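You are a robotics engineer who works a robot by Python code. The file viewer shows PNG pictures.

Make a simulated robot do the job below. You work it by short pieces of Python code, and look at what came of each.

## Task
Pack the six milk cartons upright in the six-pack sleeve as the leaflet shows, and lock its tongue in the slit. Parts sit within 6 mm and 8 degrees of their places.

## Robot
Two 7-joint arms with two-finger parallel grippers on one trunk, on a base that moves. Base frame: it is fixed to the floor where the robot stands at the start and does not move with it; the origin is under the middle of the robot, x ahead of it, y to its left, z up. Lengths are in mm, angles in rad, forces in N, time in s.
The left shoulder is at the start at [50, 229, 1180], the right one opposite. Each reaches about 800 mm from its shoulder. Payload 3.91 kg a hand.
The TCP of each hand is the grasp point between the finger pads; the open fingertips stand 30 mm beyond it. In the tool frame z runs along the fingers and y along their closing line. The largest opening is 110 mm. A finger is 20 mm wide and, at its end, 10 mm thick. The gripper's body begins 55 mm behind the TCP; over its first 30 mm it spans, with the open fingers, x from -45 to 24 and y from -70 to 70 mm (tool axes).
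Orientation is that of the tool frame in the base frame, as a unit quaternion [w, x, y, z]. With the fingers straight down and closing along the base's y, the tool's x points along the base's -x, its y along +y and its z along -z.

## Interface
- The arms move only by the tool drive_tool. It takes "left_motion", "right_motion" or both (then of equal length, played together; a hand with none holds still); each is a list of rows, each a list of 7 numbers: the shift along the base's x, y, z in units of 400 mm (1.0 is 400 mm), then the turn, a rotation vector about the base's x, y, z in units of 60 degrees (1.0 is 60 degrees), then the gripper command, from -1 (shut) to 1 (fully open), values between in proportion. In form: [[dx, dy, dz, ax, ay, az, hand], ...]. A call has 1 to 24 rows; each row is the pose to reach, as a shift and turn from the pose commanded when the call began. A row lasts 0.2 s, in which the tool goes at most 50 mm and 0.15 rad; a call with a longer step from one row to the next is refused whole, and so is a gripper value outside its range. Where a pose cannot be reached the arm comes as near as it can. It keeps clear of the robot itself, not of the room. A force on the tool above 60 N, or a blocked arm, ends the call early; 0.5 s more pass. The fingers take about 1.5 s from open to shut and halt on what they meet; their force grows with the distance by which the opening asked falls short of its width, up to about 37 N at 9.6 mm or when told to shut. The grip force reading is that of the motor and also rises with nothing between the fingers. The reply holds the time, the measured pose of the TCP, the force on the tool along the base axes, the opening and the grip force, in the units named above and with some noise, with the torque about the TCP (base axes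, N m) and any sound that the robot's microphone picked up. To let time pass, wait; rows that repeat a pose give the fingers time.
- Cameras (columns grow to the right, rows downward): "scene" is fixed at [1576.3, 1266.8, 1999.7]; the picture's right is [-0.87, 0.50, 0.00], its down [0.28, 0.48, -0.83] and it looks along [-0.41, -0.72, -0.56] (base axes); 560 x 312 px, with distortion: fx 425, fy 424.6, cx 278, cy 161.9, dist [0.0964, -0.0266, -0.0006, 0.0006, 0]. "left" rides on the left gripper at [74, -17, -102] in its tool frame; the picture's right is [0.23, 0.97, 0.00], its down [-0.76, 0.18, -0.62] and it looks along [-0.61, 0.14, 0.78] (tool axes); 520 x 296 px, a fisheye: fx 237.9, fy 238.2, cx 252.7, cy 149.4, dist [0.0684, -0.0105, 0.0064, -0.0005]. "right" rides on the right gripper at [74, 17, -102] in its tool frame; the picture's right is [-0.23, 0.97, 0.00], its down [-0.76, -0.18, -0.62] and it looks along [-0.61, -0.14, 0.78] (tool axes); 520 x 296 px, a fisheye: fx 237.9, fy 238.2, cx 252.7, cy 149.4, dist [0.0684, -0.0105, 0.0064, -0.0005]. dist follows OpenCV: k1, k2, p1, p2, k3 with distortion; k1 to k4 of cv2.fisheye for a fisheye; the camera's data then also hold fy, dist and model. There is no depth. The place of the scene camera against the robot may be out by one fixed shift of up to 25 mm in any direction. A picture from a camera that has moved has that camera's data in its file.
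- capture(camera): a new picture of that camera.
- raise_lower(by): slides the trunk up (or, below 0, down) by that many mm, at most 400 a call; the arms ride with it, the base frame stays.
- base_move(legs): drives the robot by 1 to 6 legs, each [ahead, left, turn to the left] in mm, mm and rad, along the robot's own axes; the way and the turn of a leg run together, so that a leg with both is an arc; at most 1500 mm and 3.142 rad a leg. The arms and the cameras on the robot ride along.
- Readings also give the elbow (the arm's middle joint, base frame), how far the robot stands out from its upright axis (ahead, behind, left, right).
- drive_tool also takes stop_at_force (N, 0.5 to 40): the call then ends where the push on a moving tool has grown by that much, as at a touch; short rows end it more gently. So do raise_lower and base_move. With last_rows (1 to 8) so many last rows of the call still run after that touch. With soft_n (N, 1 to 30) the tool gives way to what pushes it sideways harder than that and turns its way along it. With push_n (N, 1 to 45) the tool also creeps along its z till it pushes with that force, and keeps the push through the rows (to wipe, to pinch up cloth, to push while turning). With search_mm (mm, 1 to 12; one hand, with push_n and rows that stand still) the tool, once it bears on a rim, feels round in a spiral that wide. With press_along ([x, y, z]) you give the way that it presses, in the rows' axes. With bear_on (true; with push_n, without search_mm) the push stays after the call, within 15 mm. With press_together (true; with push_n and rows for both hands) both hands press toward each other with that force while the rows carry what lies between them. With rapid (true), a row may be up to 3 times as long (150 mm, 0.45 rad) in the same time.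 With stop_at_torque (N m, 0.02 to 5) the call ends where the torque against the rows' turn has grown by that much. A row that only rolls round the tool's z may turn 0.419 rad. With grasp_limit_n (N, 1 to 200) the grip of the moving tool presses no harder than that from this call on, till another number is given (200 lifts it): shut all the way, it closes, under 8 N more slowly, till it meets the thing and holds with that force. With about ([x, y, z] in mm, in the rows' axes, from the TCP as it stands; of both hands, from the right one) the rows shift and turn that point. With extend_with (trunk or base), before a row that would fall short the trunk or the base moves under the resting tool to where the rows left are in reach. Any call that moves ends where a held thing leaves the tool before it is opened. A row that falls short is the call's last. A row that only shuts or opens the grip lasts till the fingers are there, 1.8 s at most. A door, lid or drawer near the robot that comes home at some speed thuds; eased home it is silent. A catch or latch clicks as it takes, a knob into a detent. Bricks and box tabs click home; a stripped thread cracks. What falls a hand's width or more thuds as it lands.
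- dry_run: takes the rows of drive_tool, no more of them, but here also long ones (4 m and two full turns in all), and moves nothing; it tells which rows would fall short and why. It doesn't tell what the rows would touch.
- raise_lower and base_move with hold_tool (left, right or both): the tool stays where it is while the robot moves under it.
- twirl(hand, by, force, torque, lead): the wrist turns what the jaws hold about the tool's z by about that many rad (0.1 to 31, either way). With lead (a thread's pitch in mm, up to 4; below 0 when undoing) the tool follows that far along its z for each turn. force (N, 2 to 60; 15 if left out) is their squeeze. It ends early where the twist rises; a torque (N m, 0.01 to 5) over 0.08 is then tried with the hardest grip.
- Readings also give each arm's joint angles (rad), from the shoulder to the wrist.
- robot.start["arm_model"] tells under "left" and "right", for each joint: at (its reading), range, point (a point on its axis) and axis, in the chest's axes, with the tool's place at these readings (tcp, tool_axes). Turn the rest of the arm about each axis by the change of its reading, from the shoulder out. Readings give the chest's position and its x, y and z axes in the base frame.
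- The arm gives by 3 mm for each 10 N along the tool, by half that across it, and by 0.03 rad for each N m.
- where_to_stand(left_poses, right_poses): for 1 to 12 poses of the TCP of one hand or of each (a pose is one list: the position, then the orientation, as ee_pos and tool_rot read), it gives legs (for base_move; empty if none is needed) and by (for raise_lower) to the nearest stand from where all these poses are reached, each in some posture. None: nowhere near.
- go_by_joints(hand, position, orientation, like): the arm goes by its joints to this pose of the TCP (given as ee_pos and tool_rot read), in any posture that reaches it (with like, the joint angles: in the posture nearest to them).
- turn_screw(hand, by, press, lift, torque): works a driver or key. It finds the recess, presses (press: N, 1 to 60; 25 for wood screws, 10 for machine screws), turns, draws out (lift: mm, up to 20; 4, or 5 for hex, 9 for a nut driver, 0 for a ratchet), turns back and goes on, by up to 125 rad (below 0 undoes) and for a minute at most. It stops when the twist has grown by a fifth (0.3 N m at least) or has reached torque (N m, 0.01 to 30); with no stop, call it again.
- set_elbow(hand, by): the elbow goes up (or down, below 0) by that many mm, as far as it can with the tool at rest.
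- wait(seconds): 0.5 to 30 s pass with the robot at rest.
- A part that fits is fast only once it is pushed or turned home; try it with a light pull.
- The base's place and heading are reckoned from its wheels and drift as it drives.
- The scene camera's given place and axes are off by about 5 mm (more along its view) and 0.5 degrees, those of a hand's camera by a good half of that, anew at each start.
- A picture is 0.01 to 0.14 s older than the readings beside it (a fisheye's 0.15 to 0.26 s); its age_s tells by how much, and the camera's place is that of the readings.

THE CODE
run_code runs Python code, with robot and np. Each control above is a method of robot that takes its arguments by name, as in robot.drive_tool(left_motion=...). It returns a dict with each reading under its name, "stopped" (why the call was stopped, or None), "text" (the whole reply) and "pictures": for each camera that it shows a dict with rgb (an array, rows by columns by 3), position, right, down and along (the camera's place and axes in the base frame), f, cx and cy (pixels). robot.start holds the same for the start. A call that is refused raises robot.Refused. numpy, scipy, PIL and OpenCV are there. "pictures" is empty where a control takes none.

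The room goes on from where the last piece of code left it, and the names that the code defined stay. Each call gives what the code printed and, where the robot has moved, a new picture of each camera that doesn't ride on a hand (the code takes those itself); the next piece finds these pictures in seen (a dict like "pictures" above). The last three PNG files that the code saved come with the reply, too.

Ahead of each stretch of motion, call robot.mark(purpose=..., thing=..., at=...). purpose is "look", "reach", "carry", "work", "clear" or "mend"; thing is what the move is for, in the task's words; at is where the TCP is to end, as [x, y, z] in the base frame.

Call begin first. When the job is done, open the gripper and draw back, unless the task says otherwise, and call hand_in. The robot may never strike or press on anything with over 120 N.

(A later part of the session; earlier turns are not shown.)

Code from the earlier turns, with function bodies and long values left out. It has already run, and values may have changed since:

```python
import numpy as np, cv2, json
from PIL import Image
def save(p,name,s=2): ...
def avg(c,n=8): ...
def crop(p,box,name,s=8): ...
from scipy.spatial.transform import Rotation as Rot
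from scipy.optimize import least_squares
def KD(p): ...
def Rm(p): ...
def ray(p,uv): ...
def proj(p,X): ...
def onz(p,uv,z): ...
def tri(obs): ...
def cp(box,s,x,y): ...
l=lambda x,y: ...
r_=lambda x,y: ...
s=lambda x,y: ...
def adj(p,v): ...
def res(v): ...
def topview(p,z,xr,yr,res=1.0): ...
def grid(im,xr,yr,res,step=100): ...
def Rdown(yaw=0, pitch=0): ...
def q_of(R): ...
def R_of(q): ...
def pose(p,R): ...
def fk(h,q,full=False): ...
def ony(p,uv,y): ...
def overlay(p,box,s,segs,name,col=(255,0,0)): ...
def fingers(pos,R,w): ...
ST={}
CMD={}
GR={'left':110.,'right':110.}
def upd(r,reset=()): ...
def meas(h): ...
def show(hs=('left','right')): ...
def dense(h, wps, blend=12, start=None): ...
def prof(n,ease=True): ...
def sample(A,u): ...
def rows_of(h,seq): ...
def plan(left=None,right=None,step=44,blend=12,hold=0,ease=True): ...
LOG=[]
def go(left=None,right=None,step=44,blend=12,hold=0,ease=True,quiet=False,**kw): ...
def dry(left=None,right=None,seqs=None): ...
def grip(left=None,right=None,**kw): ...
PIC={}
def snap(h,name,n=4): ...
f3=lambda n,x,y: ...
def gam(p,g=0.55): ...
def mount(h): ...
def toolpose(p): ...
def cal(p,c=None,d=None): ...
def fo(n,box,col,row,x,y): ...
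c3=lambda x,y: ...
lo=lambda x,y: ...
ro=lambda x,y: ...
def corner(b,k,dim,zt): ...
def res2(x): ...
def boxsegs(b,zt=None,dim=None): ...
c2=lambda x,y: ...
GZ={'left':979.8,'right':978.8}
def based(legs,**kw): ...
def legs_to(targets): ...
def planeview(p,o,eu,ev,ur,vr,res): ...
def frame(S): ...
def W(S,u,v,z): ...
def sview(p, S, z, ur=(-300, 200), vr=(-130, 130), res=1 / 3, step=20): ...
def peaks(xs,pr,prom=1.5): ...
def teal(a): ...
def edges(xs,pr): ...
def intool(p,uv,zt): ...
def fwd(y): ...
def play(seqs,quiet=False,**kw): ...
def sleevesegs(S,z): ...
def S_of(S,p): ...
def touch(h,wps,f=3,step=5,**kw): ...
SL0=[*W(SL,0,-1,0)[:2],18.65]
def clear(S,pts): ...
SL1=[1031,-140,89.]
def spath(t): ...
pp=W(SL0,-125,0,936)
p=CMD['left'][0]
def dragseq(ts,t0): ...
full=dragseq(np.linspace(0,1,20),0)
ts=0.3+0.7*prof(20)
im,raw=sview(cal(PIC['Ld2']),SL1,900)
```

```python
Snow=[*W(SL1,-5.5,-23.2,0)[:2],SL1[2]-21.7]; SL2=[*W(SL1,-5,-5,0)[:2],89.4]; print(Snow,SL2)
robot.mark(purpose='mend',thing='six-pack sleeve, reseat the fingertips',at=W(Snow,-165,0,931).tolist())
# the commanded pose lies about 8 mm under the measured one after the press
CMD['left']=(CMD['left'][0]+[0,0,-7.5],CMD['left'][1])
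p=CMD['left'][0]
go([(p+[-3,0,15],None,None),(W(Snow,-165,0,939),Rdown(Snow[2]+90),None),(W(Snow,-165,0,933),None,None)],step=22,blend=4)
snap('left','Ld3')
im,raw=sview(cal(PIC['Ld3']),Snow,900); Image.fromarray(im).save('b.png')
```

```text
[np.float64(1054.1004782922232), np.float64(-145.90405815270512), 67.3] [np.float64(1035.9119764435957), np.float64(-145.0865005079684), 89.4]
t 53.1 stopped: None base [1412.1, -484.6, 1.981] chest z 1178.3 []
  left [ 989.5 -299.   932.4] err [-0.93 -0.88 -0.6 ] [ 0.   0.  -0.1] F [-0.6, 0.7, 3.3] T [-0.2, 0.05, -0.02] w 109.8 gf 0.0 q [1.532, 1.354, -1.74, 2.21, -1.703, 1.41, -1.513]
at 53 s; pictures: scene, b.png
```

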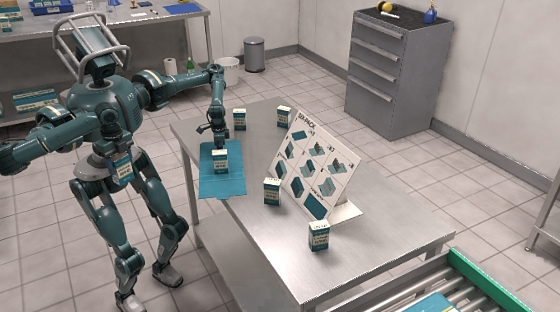

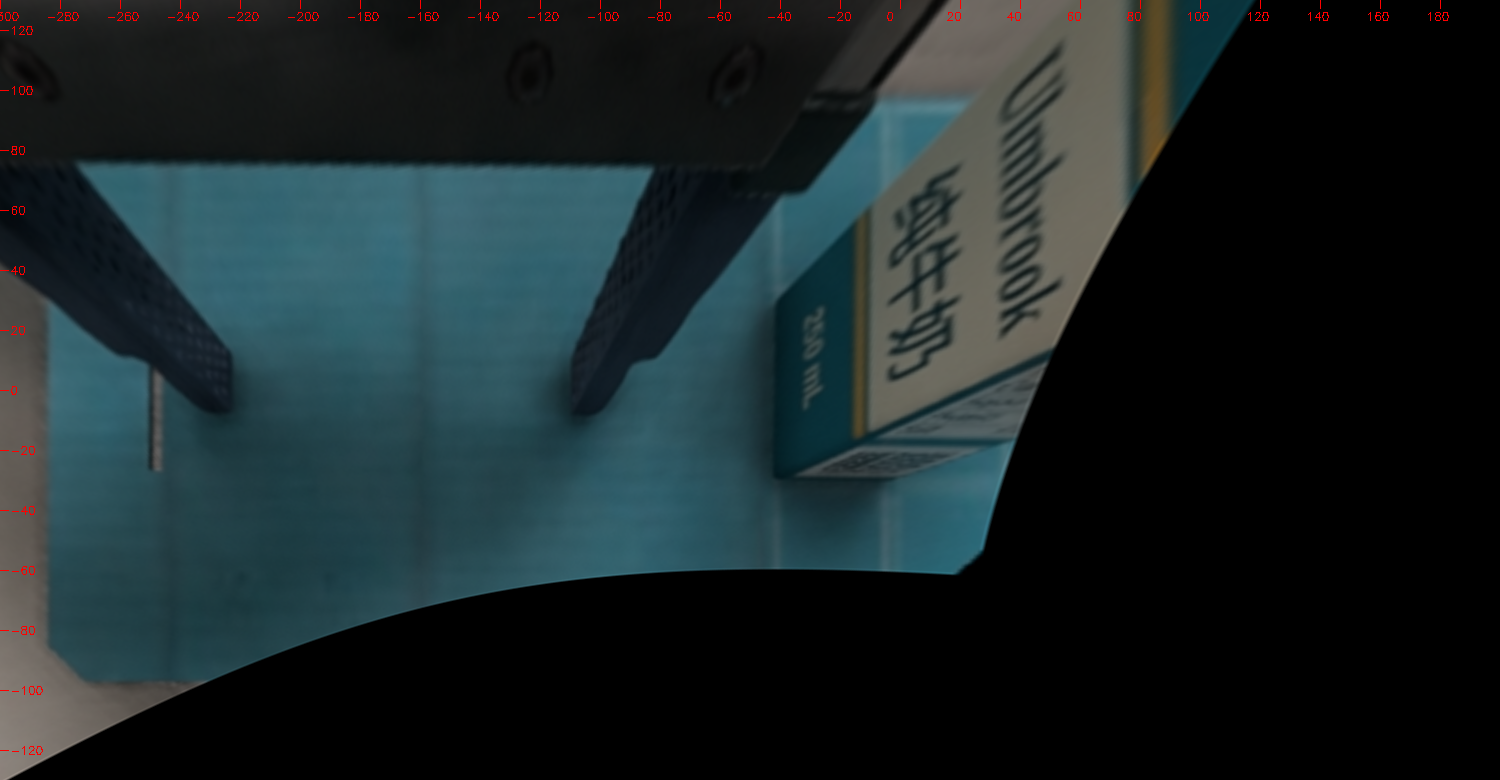

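```python
def dragto(Sa,Sb,n=10,hold0=2):
    p0,R0=CMD['left']; u,v_,z=S_of(Sa,p0); out=[]
    for t in [0]*hold0+list(prof(n)):
        S=np.array(Sa)+(np.array(Sb)-np.array(Sa))*t
        out.append((W(S,u,v_,z),Rot.from_euler('z',S[2]-Sa[2],degrees=True).as_matrix()@R0,110))
    return {'left':out}
SL2b=[SL2[0]+1,SL2[1],SL2[2]+1.2]
robot.mark(purpose='work',thing='six-pack sleeve, slide its side over the table edge',at=W(SL2b,-165,0,930).tolist())
play(dragto(Snow,SL2b,11),push_n=22)
snap('left','Ld4')
im,raw=sview(cal(PIC['Ld4']),SL2,900); Image.fromarray(im).save('b.png')
```

```text
t 56.0 stopped: None base [1412.1, -484.6, 1.981] chest z 1178.2 []
  left [1035.5 -309.9  932.2] err [-3.14  0.18 -0.8 ] [ 0.1  0.8 -1.2] F [-6.3, -0.4, 20.0] T [-0.05, 0.11, -0.52] w 109.9 gf 0.0 q [1.492, 1.304, -1.717, 2.346, -1.752, 1.435, -0.935]
at 56 s; pictures: scene, b.png
```

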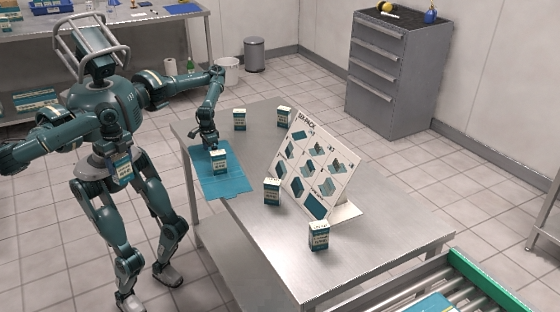

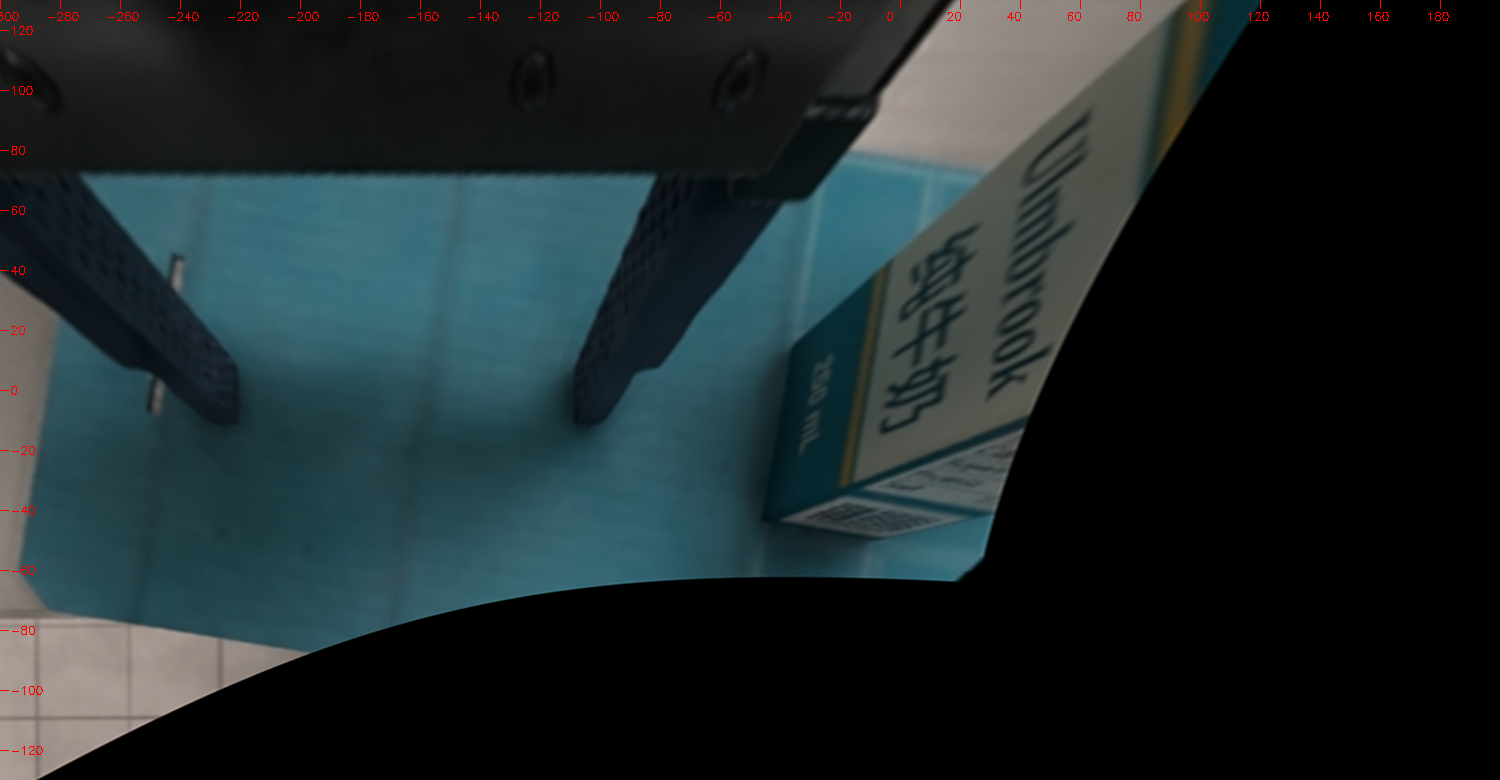

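```python
piv=W(SL2,-108,-2,0)
Sa=[piv[0],piv[1],89.4]; Sb=[piv[0]-3,piv[1],89.4+15]
play(dragto(Sa,Sb,9,0),push_n=28)
snap('left','Ld5')
im,raw=sview(cal(PIC['Ld5']),SL2,900); Image.fromarray(im).save('b.png')
```

```text
t 58.1 stopped: None base [1412.1, -484.6, 1.981] chest z 1179.2 []
  left [1050.5 -307.6  932.7] err [ 0.18  0.05 -0.3 ] [-0.   0.2 -2.5] F [-3.6, -3.1, 27.8] T [-0.33, -0.01, -1.26] w 109.9 gf 0.1 q [1.47, 1.271, -1.698, 2.361, -1.754, 1.438, -0.648]
at 58 s; pictures: scene, b.png
```

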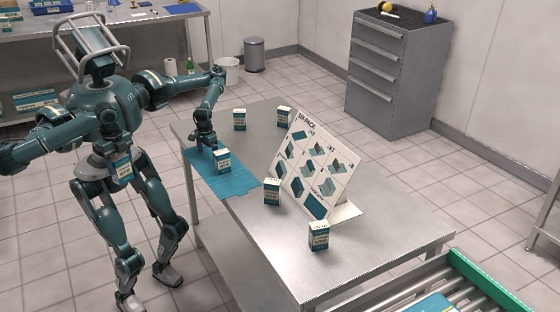

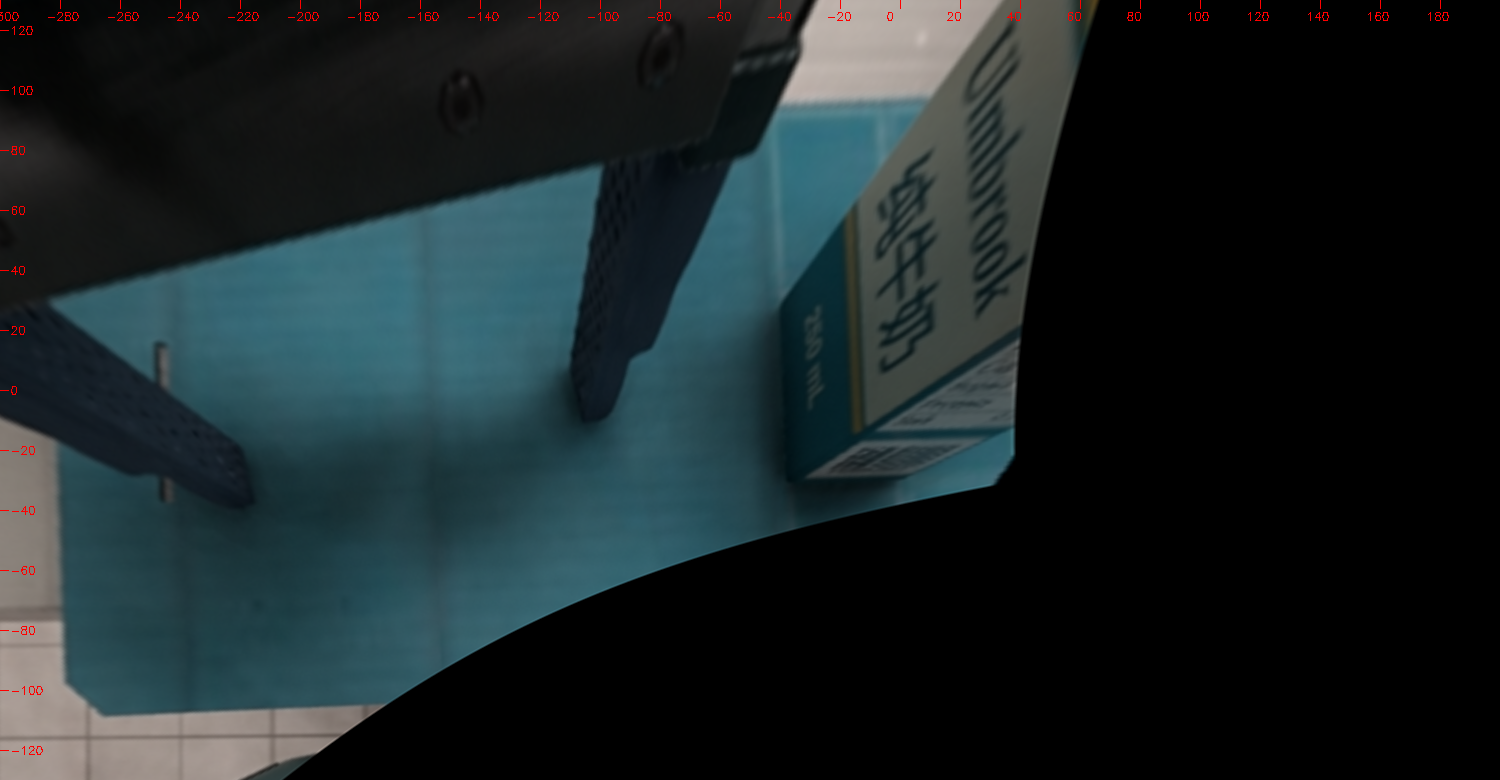

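```python
SL=[*W(SL2,0.3,-1.3,0)[:2],89.4+2.3]; print(SL)
CMD['left']=(CMD['left'][0]+[0,0,-8.5],CMD['left'][1])
p=CMD['left'][0]
E=[595,-383,121]
RE=Rdown(E[2],15); zt_=RE[:,2]
pre=np.array([E[0],E[1],980])+[0,0,72]
wl=[(p+[0,0,30],None,None),((900,-370,1075),Rdown(150,6),90),(pre,RE,76)]
dry(wl+[((E[0],E[1],980),None,None)])
robot.mark(purpose='reach',thing='milk carton E',at=[E[0],E[1],980])
go(wl,blend=20)
snap('left','LE')
overlay(cal(PIC['LE']),(100,0,420,220),4,boxsegs(E,898.5),'a.png');
```

```text
[np.float64(1037.2150466990056), np.float64(-144.80013027650986), 91.7]
dry: left hand would fall short: row 14, 15, 16, 17, 18, 19 (row 14: joint 7 at its end (1 is at the shoulder); short by 28.0 mm and 0.052 rad; another posture of the arm reaches the last pose; with extend_with the robot looks for a place from which the rows are in reach)
  >> ['left hand out of reach, approached as far as the arm can: row 14 (row 14: joint 7 at its end (1 is at the shoulder); short by 37.0 mm and 0.07 rad)']
t 61.4 stopped: None base [1412.1, -484.6, 1.981] chest z 1179.1 []
  left [ 693.3 -378.5 1054.9] err [98.3  4.5  2.9] [-2.1 -2.2  9.5] F [0.5, 0.1, 1.0] T [0.03, -0.04, -0.03] w 78.9 gf 0.0 q [1.576, 1.599, -1.379, 1.433, -1.616, 1.557, -3.016]
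at 61 s; pictures: scene, a.png
```

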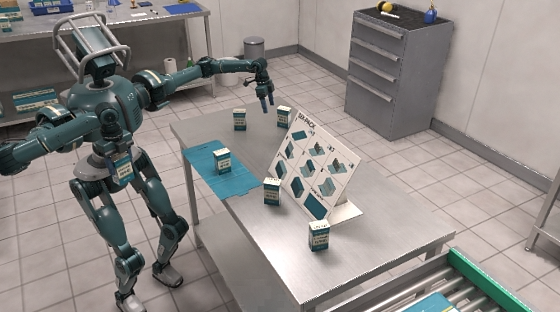

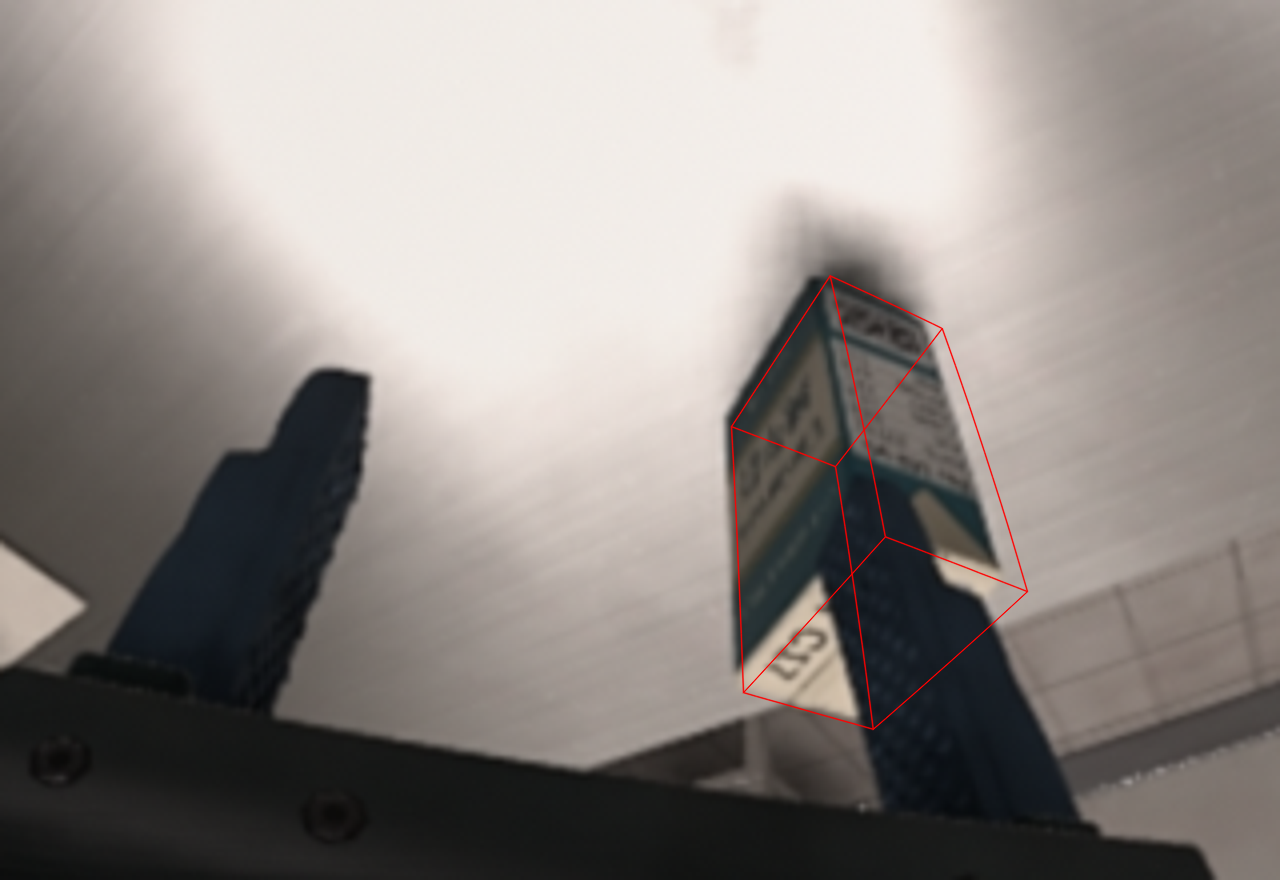

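```python
def dry(left=None,right=None,seqs=None,must=True):
    seqs=seqs or plan(left,right); n=len(next(iter(seqs.values()))); idx=np.unique(np.linspace(0,n-1,min(n,24)).round().astype(int))
    r=robot.dry_run(**{h+'_motion':rows_of(h,[s[i] for i in idx]) for h,s in seqs.items()}); ok='every row is in reach' in r['text']
    print('dry:',r['text'])
    if must and not ok: raise RuntimeError('dry run falls short')
    return ok
print(LOG[-1])
CMD['left']=meas('left')
F=[804,-473,146]
wl=[((F[0],F[1],1052),Rdown(F[2]),74)]
dry(wl+[((F[0],F[1],980),None,None)])
robot.mark(purpose='reach',thing='milk carton F',at=[F[0],F[1],980])
go(wl)
snap('left','LF')
overlay(cal(PIC['LF']),(100,0,420,220),4,boxsegs(F,898.5),'a.png');
```

```text
time_s: 61.4
left_ee_pos: [693.3, -378.5, 1054.9]
left_tool_rot: [-0.048, 0.903, -0.416, -0.093]
left_contact_force: [0.5, 0.1, 1.0]
left_torque: [0.03, -0.04, -0.03]
left_width: 78.9
left_finger_force: 0.0
left_joint angles: [1.576, 1.599, -1.379, 1.433, -1.616, 1.557, -3.016]
left_elbow: [896.8, -644.8, 1184.1]
left hand out of reach, approached as far as the arm can: row 14 (row 14: joint 7 at its end (1 is at the shoulder); short by 37.0 mm and 0.07 rad)
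right_ee_pos: [1446.2, -80.0, 1141.6]
right_tool_rot: [0.0, 0.835, -0.55, -0.002]
right_contact_force: [0.6, -0.5, -4.2]
right_torque: [0.02, -0.02, 0.04]
right_width: 62.7
right_finger_force: 18.8
right_joint angles: [1.93, 0.892, -1.456, 2.061, -1.178, 1.803, -1.909]
right_elbow: [1736.0, -79.1, 1254.6]
left joints allow a turn about the tool's z of: [0.0, -5.934]
trunk travel left (down, up): [-399.0, 104.0]
robot x, y, heading: [1412.1, -484.6, 1.981]
stands out: [421.0, 295.0, 676.0, 519.0]
chest position: [1414.5, -486.6, 1179.1]
chest axes: [[-0.3989, 0.917, -0.0001], [-0.917, -0.3989, 0.0001], [0.0, 0.0001, 1.0]]
dry: every row is in reach
t 63.2 stopped: None base [1412.1, -484.6, 1.981] chest z 1173.1 []
  left [ 805.7 -474.3 1053.2] err [ 1.7 -1.3  1.2] [0.2 0.4 0. ] F [-0.4, -0.1, 0.1] T [0.01, -0.04, 0.0] w 73.6 gf 0.1 q [1.524, 1.929, -1.319, 1.897, -1.492, 1.756, -2.595]
at 63 s; pictures: scene, a.png
```

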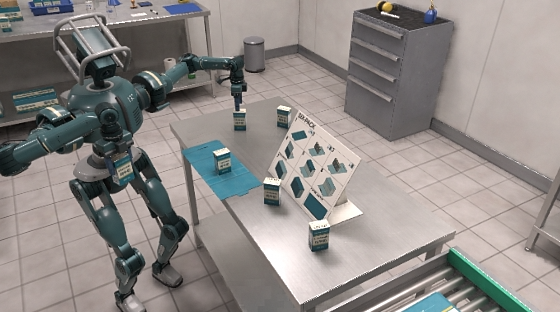

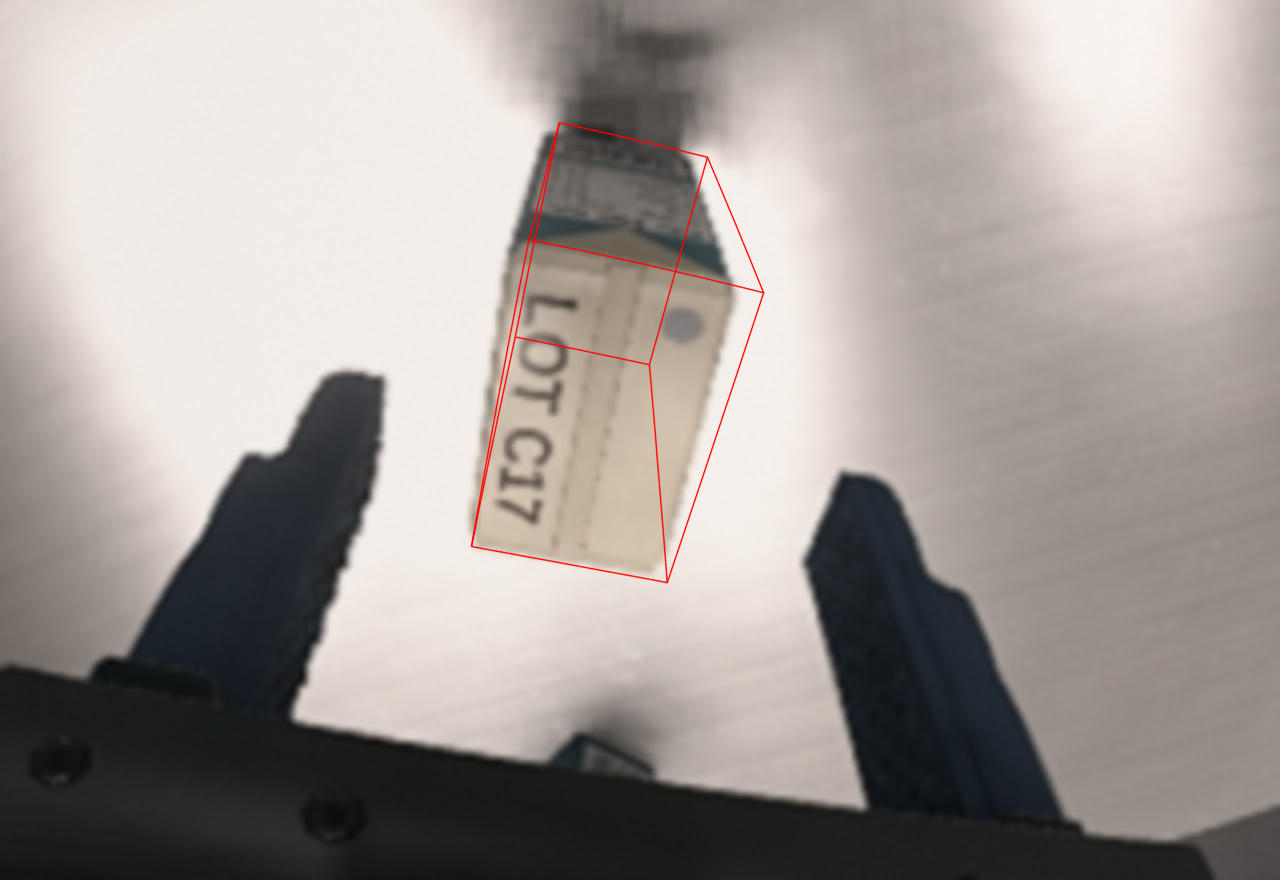

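```python
VD=np.array([62.,39.,104.])
def fitbox(p,obs,b0,zt=898.8):
    q=cal(p)
    f=lambda x:np.r_[np.concatenate([proj(q,corner(x[:3],k,VD,zt+x[3]))[0]-np.array(uv) for k,uv in obs]),x[3]/1.5]
    s_=least_squares(f,np.r_[b0,0.]); print('fit',s_.x,'rms px',np.sqrt(np.mean(s_.fun**2)).round(2)); return s_.x[:3]
c4=lambda x,y:cp((100,0),4,x,y)
b=fitbox(PIC['LF'],[((-1,-1,1),c4(514,238)),((-1,1,1),c4(737,285)),((1,1,1),c4(660,575)),((1,-1,1),c4(472,541)),((-1,-1,0),c4(548,126)),((-1,1,0),c4(688,152))],F)
def rel(h,pic,xy):
    pt,_=toolpose(PIC[pic]); return CMD[h][0][:2]+np.array(xy[:2])-pt[:2]
g=rel('left','LF',b); print(g,toolpose(PIC['LF'])[0])
go([((g[0],g[1],1030),Rdown(b[2]),66),((g[0],g[1],980),None,54)],step=28,blend=5,quiet=True)
grip(left=0,grasp_limit_n=20)
snap('left','LF2'); GZ['left']=toolpose(PIC['LF2'])[0][2]; print(GZ)
overlay(gam(PIC['LF2'],.7),(205,35,325,150),7,[],'a.png');
```

```text
fit [ 805.08 -471.07  148.09   -0.84] rms px 0.63
[ 804.59 -470.3 ] [ 804.49 -473.77 1051.97]
t 65.3 stopped: None base [1412.1, -484.6, 1.981] chest z 1173.1 []
  left [ 806.4 -472.5  980.5] err [ 1.81 -2.2   0.5 ] [-0.   0.3  0. ] F [-0.7, 0.6, -0.9] T [0.03, -0.02, 0.03] w 40.0 gf 18.0 q [1.435, 1.941, -1.494, 1.922, -1.545, 1.508, -2.557]
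{'left': np.float64(980.3031998638907), 'right': 978.8}
at 65 s; pictures: scene, a.png
```

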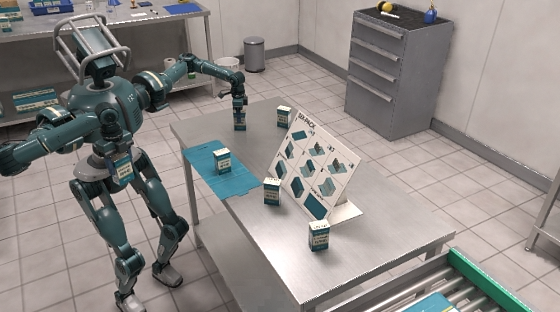

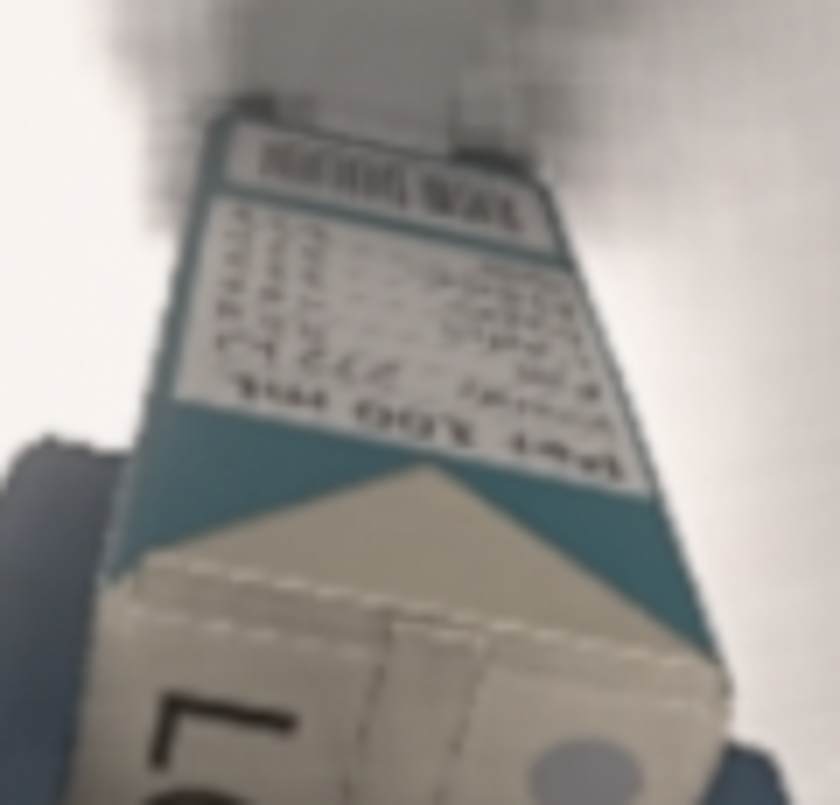

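```python
print(intool(PIC['LF2'],[cp((205,35),7,209,114),cp((205,35),7,545,187)],82),intool(PIC['LF2'],[cp((205,35),7,104,582),cp((205,35),7,730,688)],-23))
offx=-2.9
yaw=SL[2]+90
tgt=W(SL,-20.3,64.5,GZ['left']+1.5)+offx*fwd(yaw); print(tgt)
robot.mark(purpose='carry',thing='milk carton, inner place of the back row',at=tgt.tolist())
p=CMD['left'][0]
wl=[(p+[4,6,35],None,None),(tgt+25*fwd(yaw)+[0,-25,32],Rdown(yaw),None),(tgt+6*fwd(yaw)+[0,0,8],None,None)]
dry(wl); go(wl,blend=12)
snap('left','Lp4'); print(toolpose(PIC['Lp4'])[0])
im,raw=sview(cal(PIC['Lp4']),SL,900); Image.fromarray(im).save('b.png')
crop(gam(PIC['Lp4'],.8),(0,0,520,220),'a.png',3)
```

```text
[[ 27.94 -20.16  82.  ]
 [ 28.24  18.81  82.  ]] [[ 28.71 -19.68 -23.  ]
 [ 29.88  17.98 -23.  ]]
[ 976.24 -166.92  981.8 ]
dry: every row is in reach
t 68.2 stopped: None base [1412.1, -484.6, 1.981] chest z 1176.3 []
  left [ 971.5 -168.9  987.4] err [ 1.25 -1.8  -2.4 ] [-0.2 -0.   0. ] F [-0.4, 0.0, -2.9] T [-0.02, 0.04, -0.01] w 40.0 gf 18.0 q [1.447, 0.97, -1.401, 1.749, -1.628, 1.651, -1.18]
[ 970.99 -168.89  988.86]
at 68 s; pictures: scene, b.png, a.png
```

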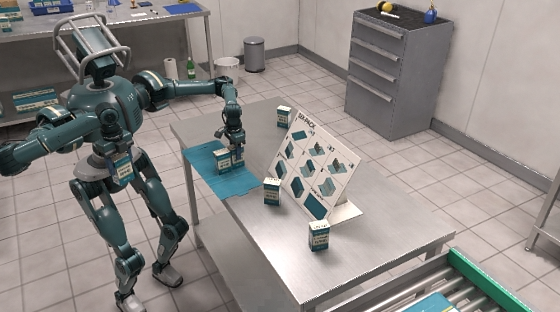

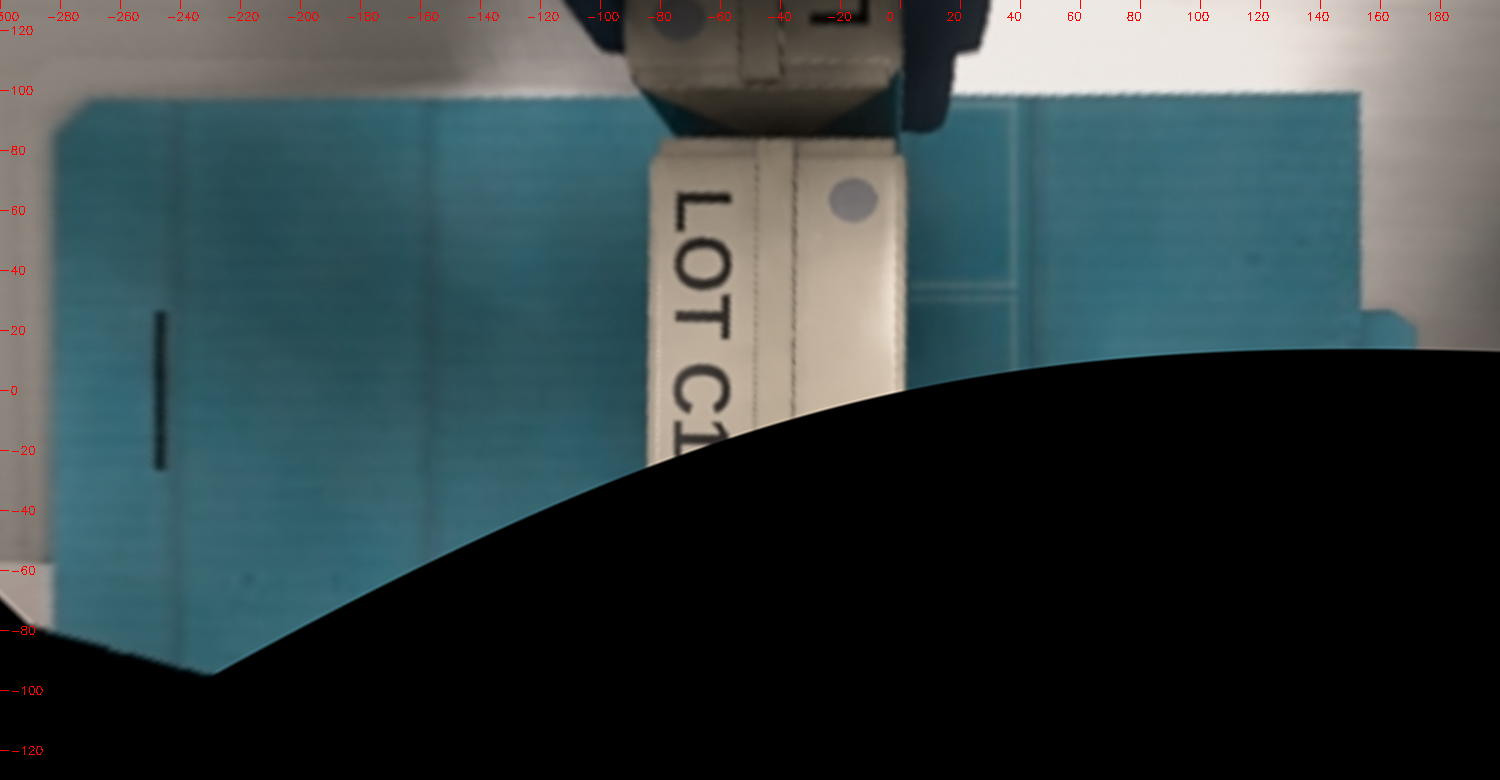

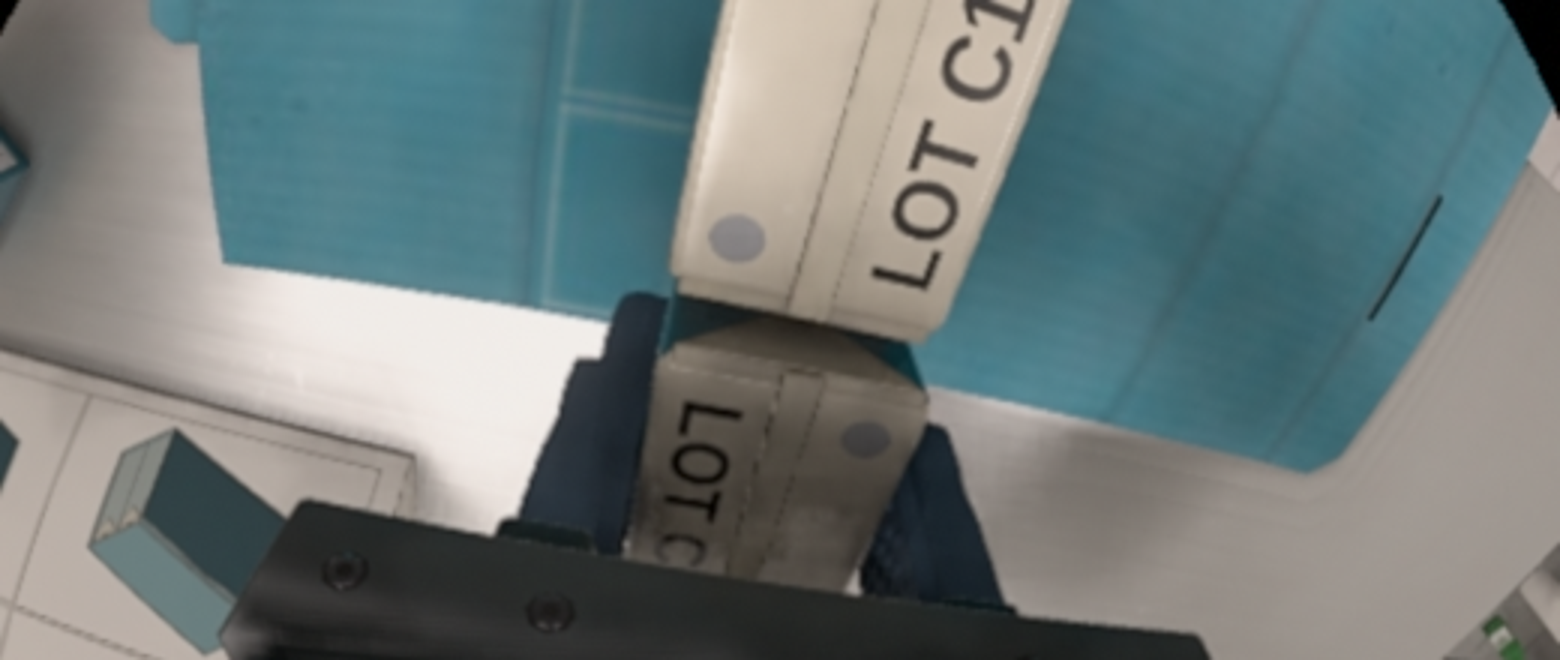

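```python
q=cal(PIC['Lp4'])
print([S_of(SL,X) for X in onz(q,[c3(672,275),c3(943,328),c3(680,290),c3(925,343),c3(722,2),c3(1071,2)],1004.5)])
pt,Rt=q['tool']; cb=S_of(SL,pt+Rt@[offx,-0.5,82]); print('held',cb)
```

```text
[array([  -2.04,   29.93, 1004.5 ]), array([ -41.05,   29.11, 1004.5 ]), array([  -3.48,   31.92, 1004.5 ]), array([ -39.34,   32.1 , 1004.5 ]), array([  -1.48,   -6.02, 1004.5 ]), array([ -41.35,  -17.87, 1004.5 ])]
held [-21.64  69.87 906.86]
at 68 s; pictures: none, as the robot has not moved
```

```python
o,eu,ev=frame(SL)
p0=CMD['left'][0]+(-21.2-cb[0])*eu+(64.4-cb[1])*ev
touch('left',[(p0+[0,0,-3],None,None),(p0+[0,0,-14],None,None)],f=2.5,step=3)
snap('left','Lp5'); q=cal(PIC['Lp5']); pt,Rt=q['tool']; print('held',S_of(SL,pt+Rt@[offx,-0.5,82]))
im,raw=sview(q,SL,900,(-100,80),(-10,130),1/7,10); Image.fromarray(im).save('b.png')
```

```text
>> ["stopped in row 6 (left hand): the force on the tool changed by as much as was asked; the commanded pose now lies on the row's line, as far along as the tool got"]
t 69.9 stopped: stopped in row 6 (left hand): the force on the tool changed by as much as was asked; the commanded pose now lies on the row's line, as far along as the tool got base [1412.1, -484.6, 1.981] chest z 1176.3 []
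  left [ 977.7 -167.5  981.6] err [0. 0. 0.] [0. 0. 0.] F [0.2, -0.1, -1.3] T [0.05, 0.0, -0.01] w 40.0 gf 18.6 q [1.435, 0.962, -1.405, 1.761, -1.637, 1.641, -1.162]
held [-20.49  64.38 900.52]
at 70 s; pictures: scene, b.png
```

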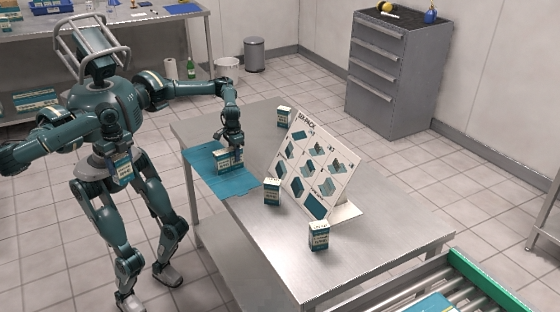

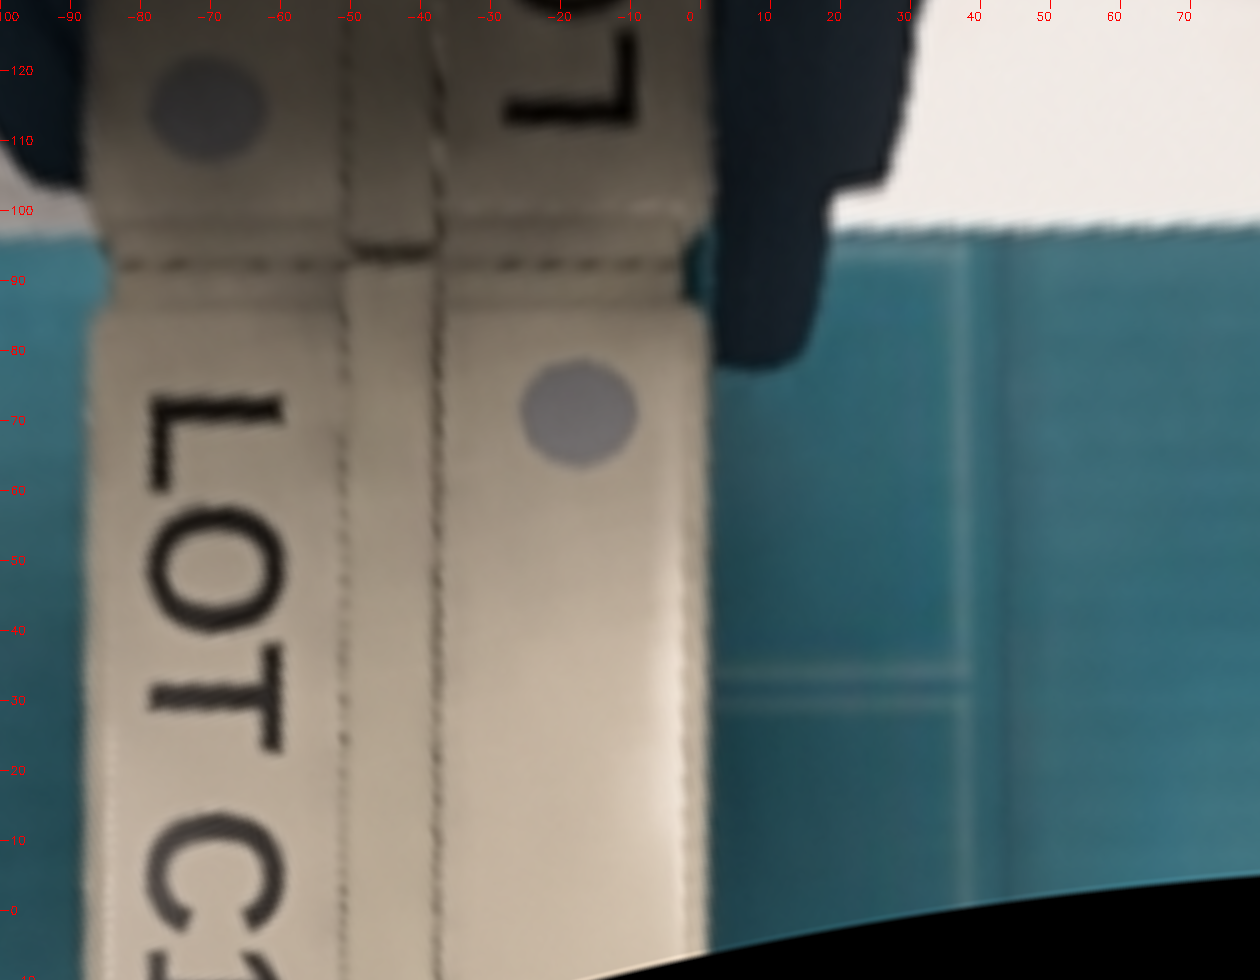

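```python
E=[598,-382,121]; RE=Rdown(301,-12)
p=CMD['left'][0]; pre=np.array([E[0],E[1],1054])
wl=[(p+[0,0,76],None,62),(pre,RE,74)]
GR['left']=56
dry(wl+[((E[0],E[1],980),None,None)])
robot.mark(purpose='clear',thing='milk carton F',at=(p+[0,0,76]).tolist())
grip(left=56,quiet=True)
robot.mark(purpose='reach',thing='milk carton E',at=[E[0],E[1],980])
go(wl,blend=10)
snap('left','LE2')
overlay(cal(PIC['LE2']),(100,0,420,220),4,boxsegs(E,898.5),'a.png');
```

```text
dry: every row is in reach
t 75.2 stopped: None base [1412.1, -484.6, 1.981] chest z 1181.9 []
  left [ 597.6 -382.3 1054.6] err [-0.4 -0.3  0.6] [-0.  -0.4  0.1] F [-0.5, 0.1, -0.5] T [-0.01, -0.03, -0.01] w 73.8 gf 0.0 q [1.517, 1.3, -1.18, 0.737, -1.74, 1.604, -0.45]
at 75 s; pictures: scene, a.png
```

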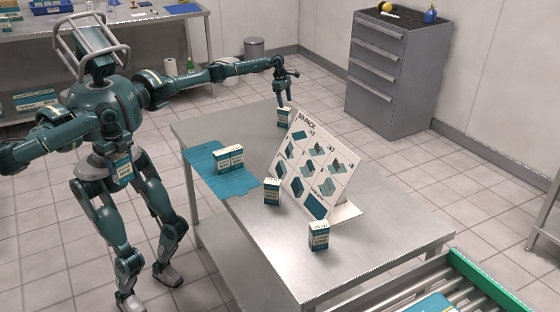

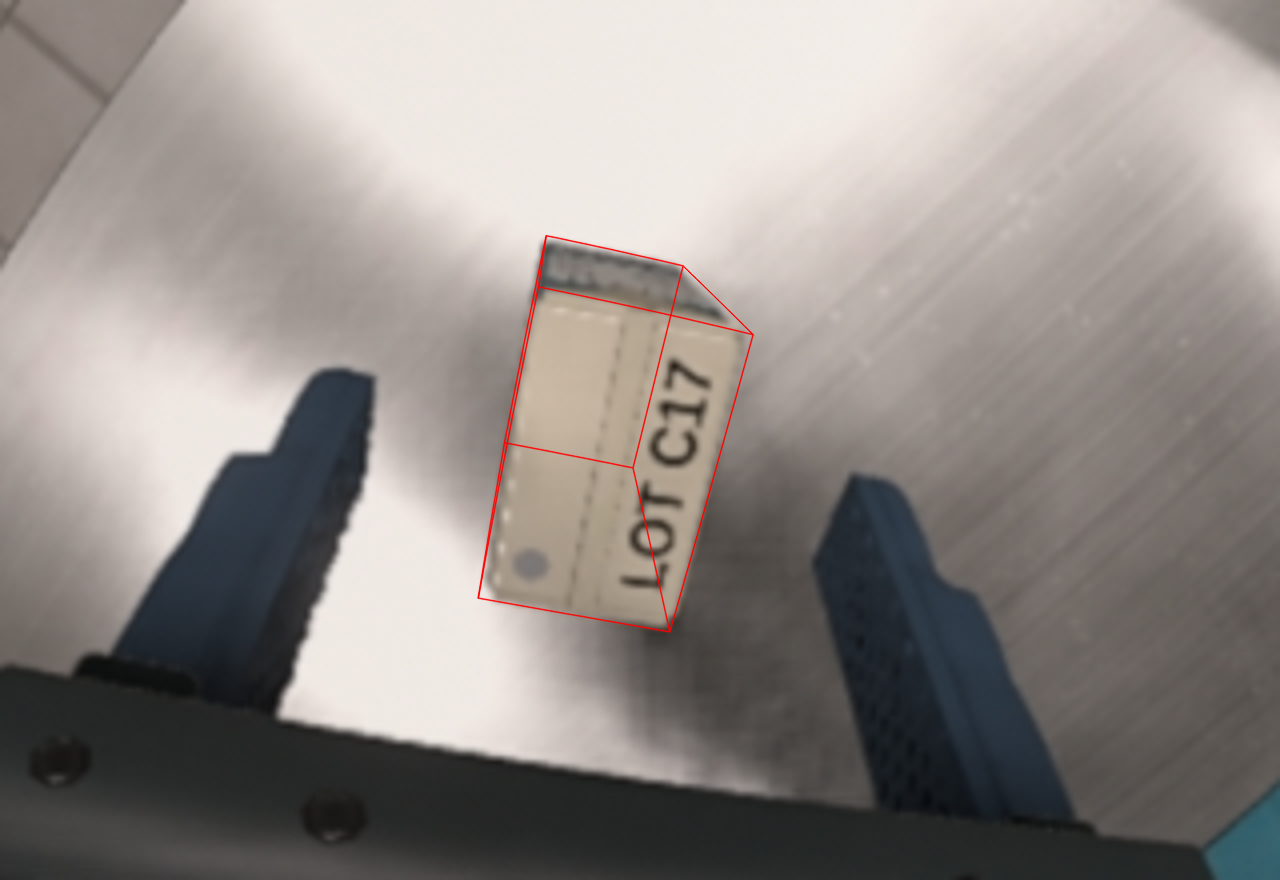

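```python
b=fitbox(PIC['LE2'],[((-1,-1,1),c4(537,293)),((-1,1,1),c4(745,335)),((1,1,1),c4(668,634)),((1,-1,1),c4(482,597)),((-1,-1,0),c4(545,239)),((-1,1,0),c4(682,267))],[598,-382,301])
g=rel('left','LE2',b)
go([((g[0],g[1],1030),Rdown(b[2],-12),66),((g[0],g[1],980),None,54)],step=28,blend=5,quiet=True)
grip(left=0,grasp_limit_n=20)
snap('left','LE3'); ptE,RtE=toolpose(PIC['LE3']); GZ['left']=ptE[2]; print(ptE)
assert 38<ST['left_width']<42
yaw=SL[2]+90
tgt=W(SL,-20.8,-63.3,GZ['left']+1.5)
robot.mark(purpose='carry',thing='milk carton, outer place of the back row',at=tgt.tolist())
p=CMD['left'][0]
wl=[(p+[8,0,40],None,None),(tgt-12*fwd(yaw)+[0,-70,36],Rdown(yaw,-12),None),(tgt-8*fwd(yaw)+[0,0,8],None,None)]
dry(wl); go(wl,blend=12)
snap('left','Lp6'); print(toolpose(PIC['Lp6'])[0])
im,raw=sview(cal(PIC['Lp6']),SL,900,vr=(-160,100)); Image.fromarray(im).save('b.png')
crop(gam(PIC['Lp6'],.8),(100,0,420,220),'a.png',4)
```

```text
fit [ 598.17 -382.44  301.59    0.5 ] rms px 0.42
t 78.2 stopped: None base [1412.1, -484.6, 1.981] chest z 1181.9 []
  left [ 602.2 -382.   979.4] err [ 1.3  -0.71 -0.6 ] [-0.3 -0.4 -0.1] F [1.3, -0.5, 0.2] T [0.0, 0.01, -0.03] w 39.9 gf 17.3 q [1.288, 1.342, -1.208, 0.808, -1.595, 1.405, -0.412]
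[ 600.51 -383.07  980.24]
dry: every row is in reach
t 83.0 stopped: None base [1412.1, -484.6, 1.981] chest z 1184.3 []
  left [1109.6 -165.   990. ] err [ 0.5  -1.52  0.26] [-0.2 -0.1 -0.1] F [-0.5, -0.4, -2.6] T [0.0, -0.03, 0.0] w 39.9 gf 17.6 q [1.309, 0.805, -1.274, 1.915, -1.545, 1.593, -0.864]
[1108.59 -164.61  991.74]
at 83 s; pictures: scene, b.png, a.png
```

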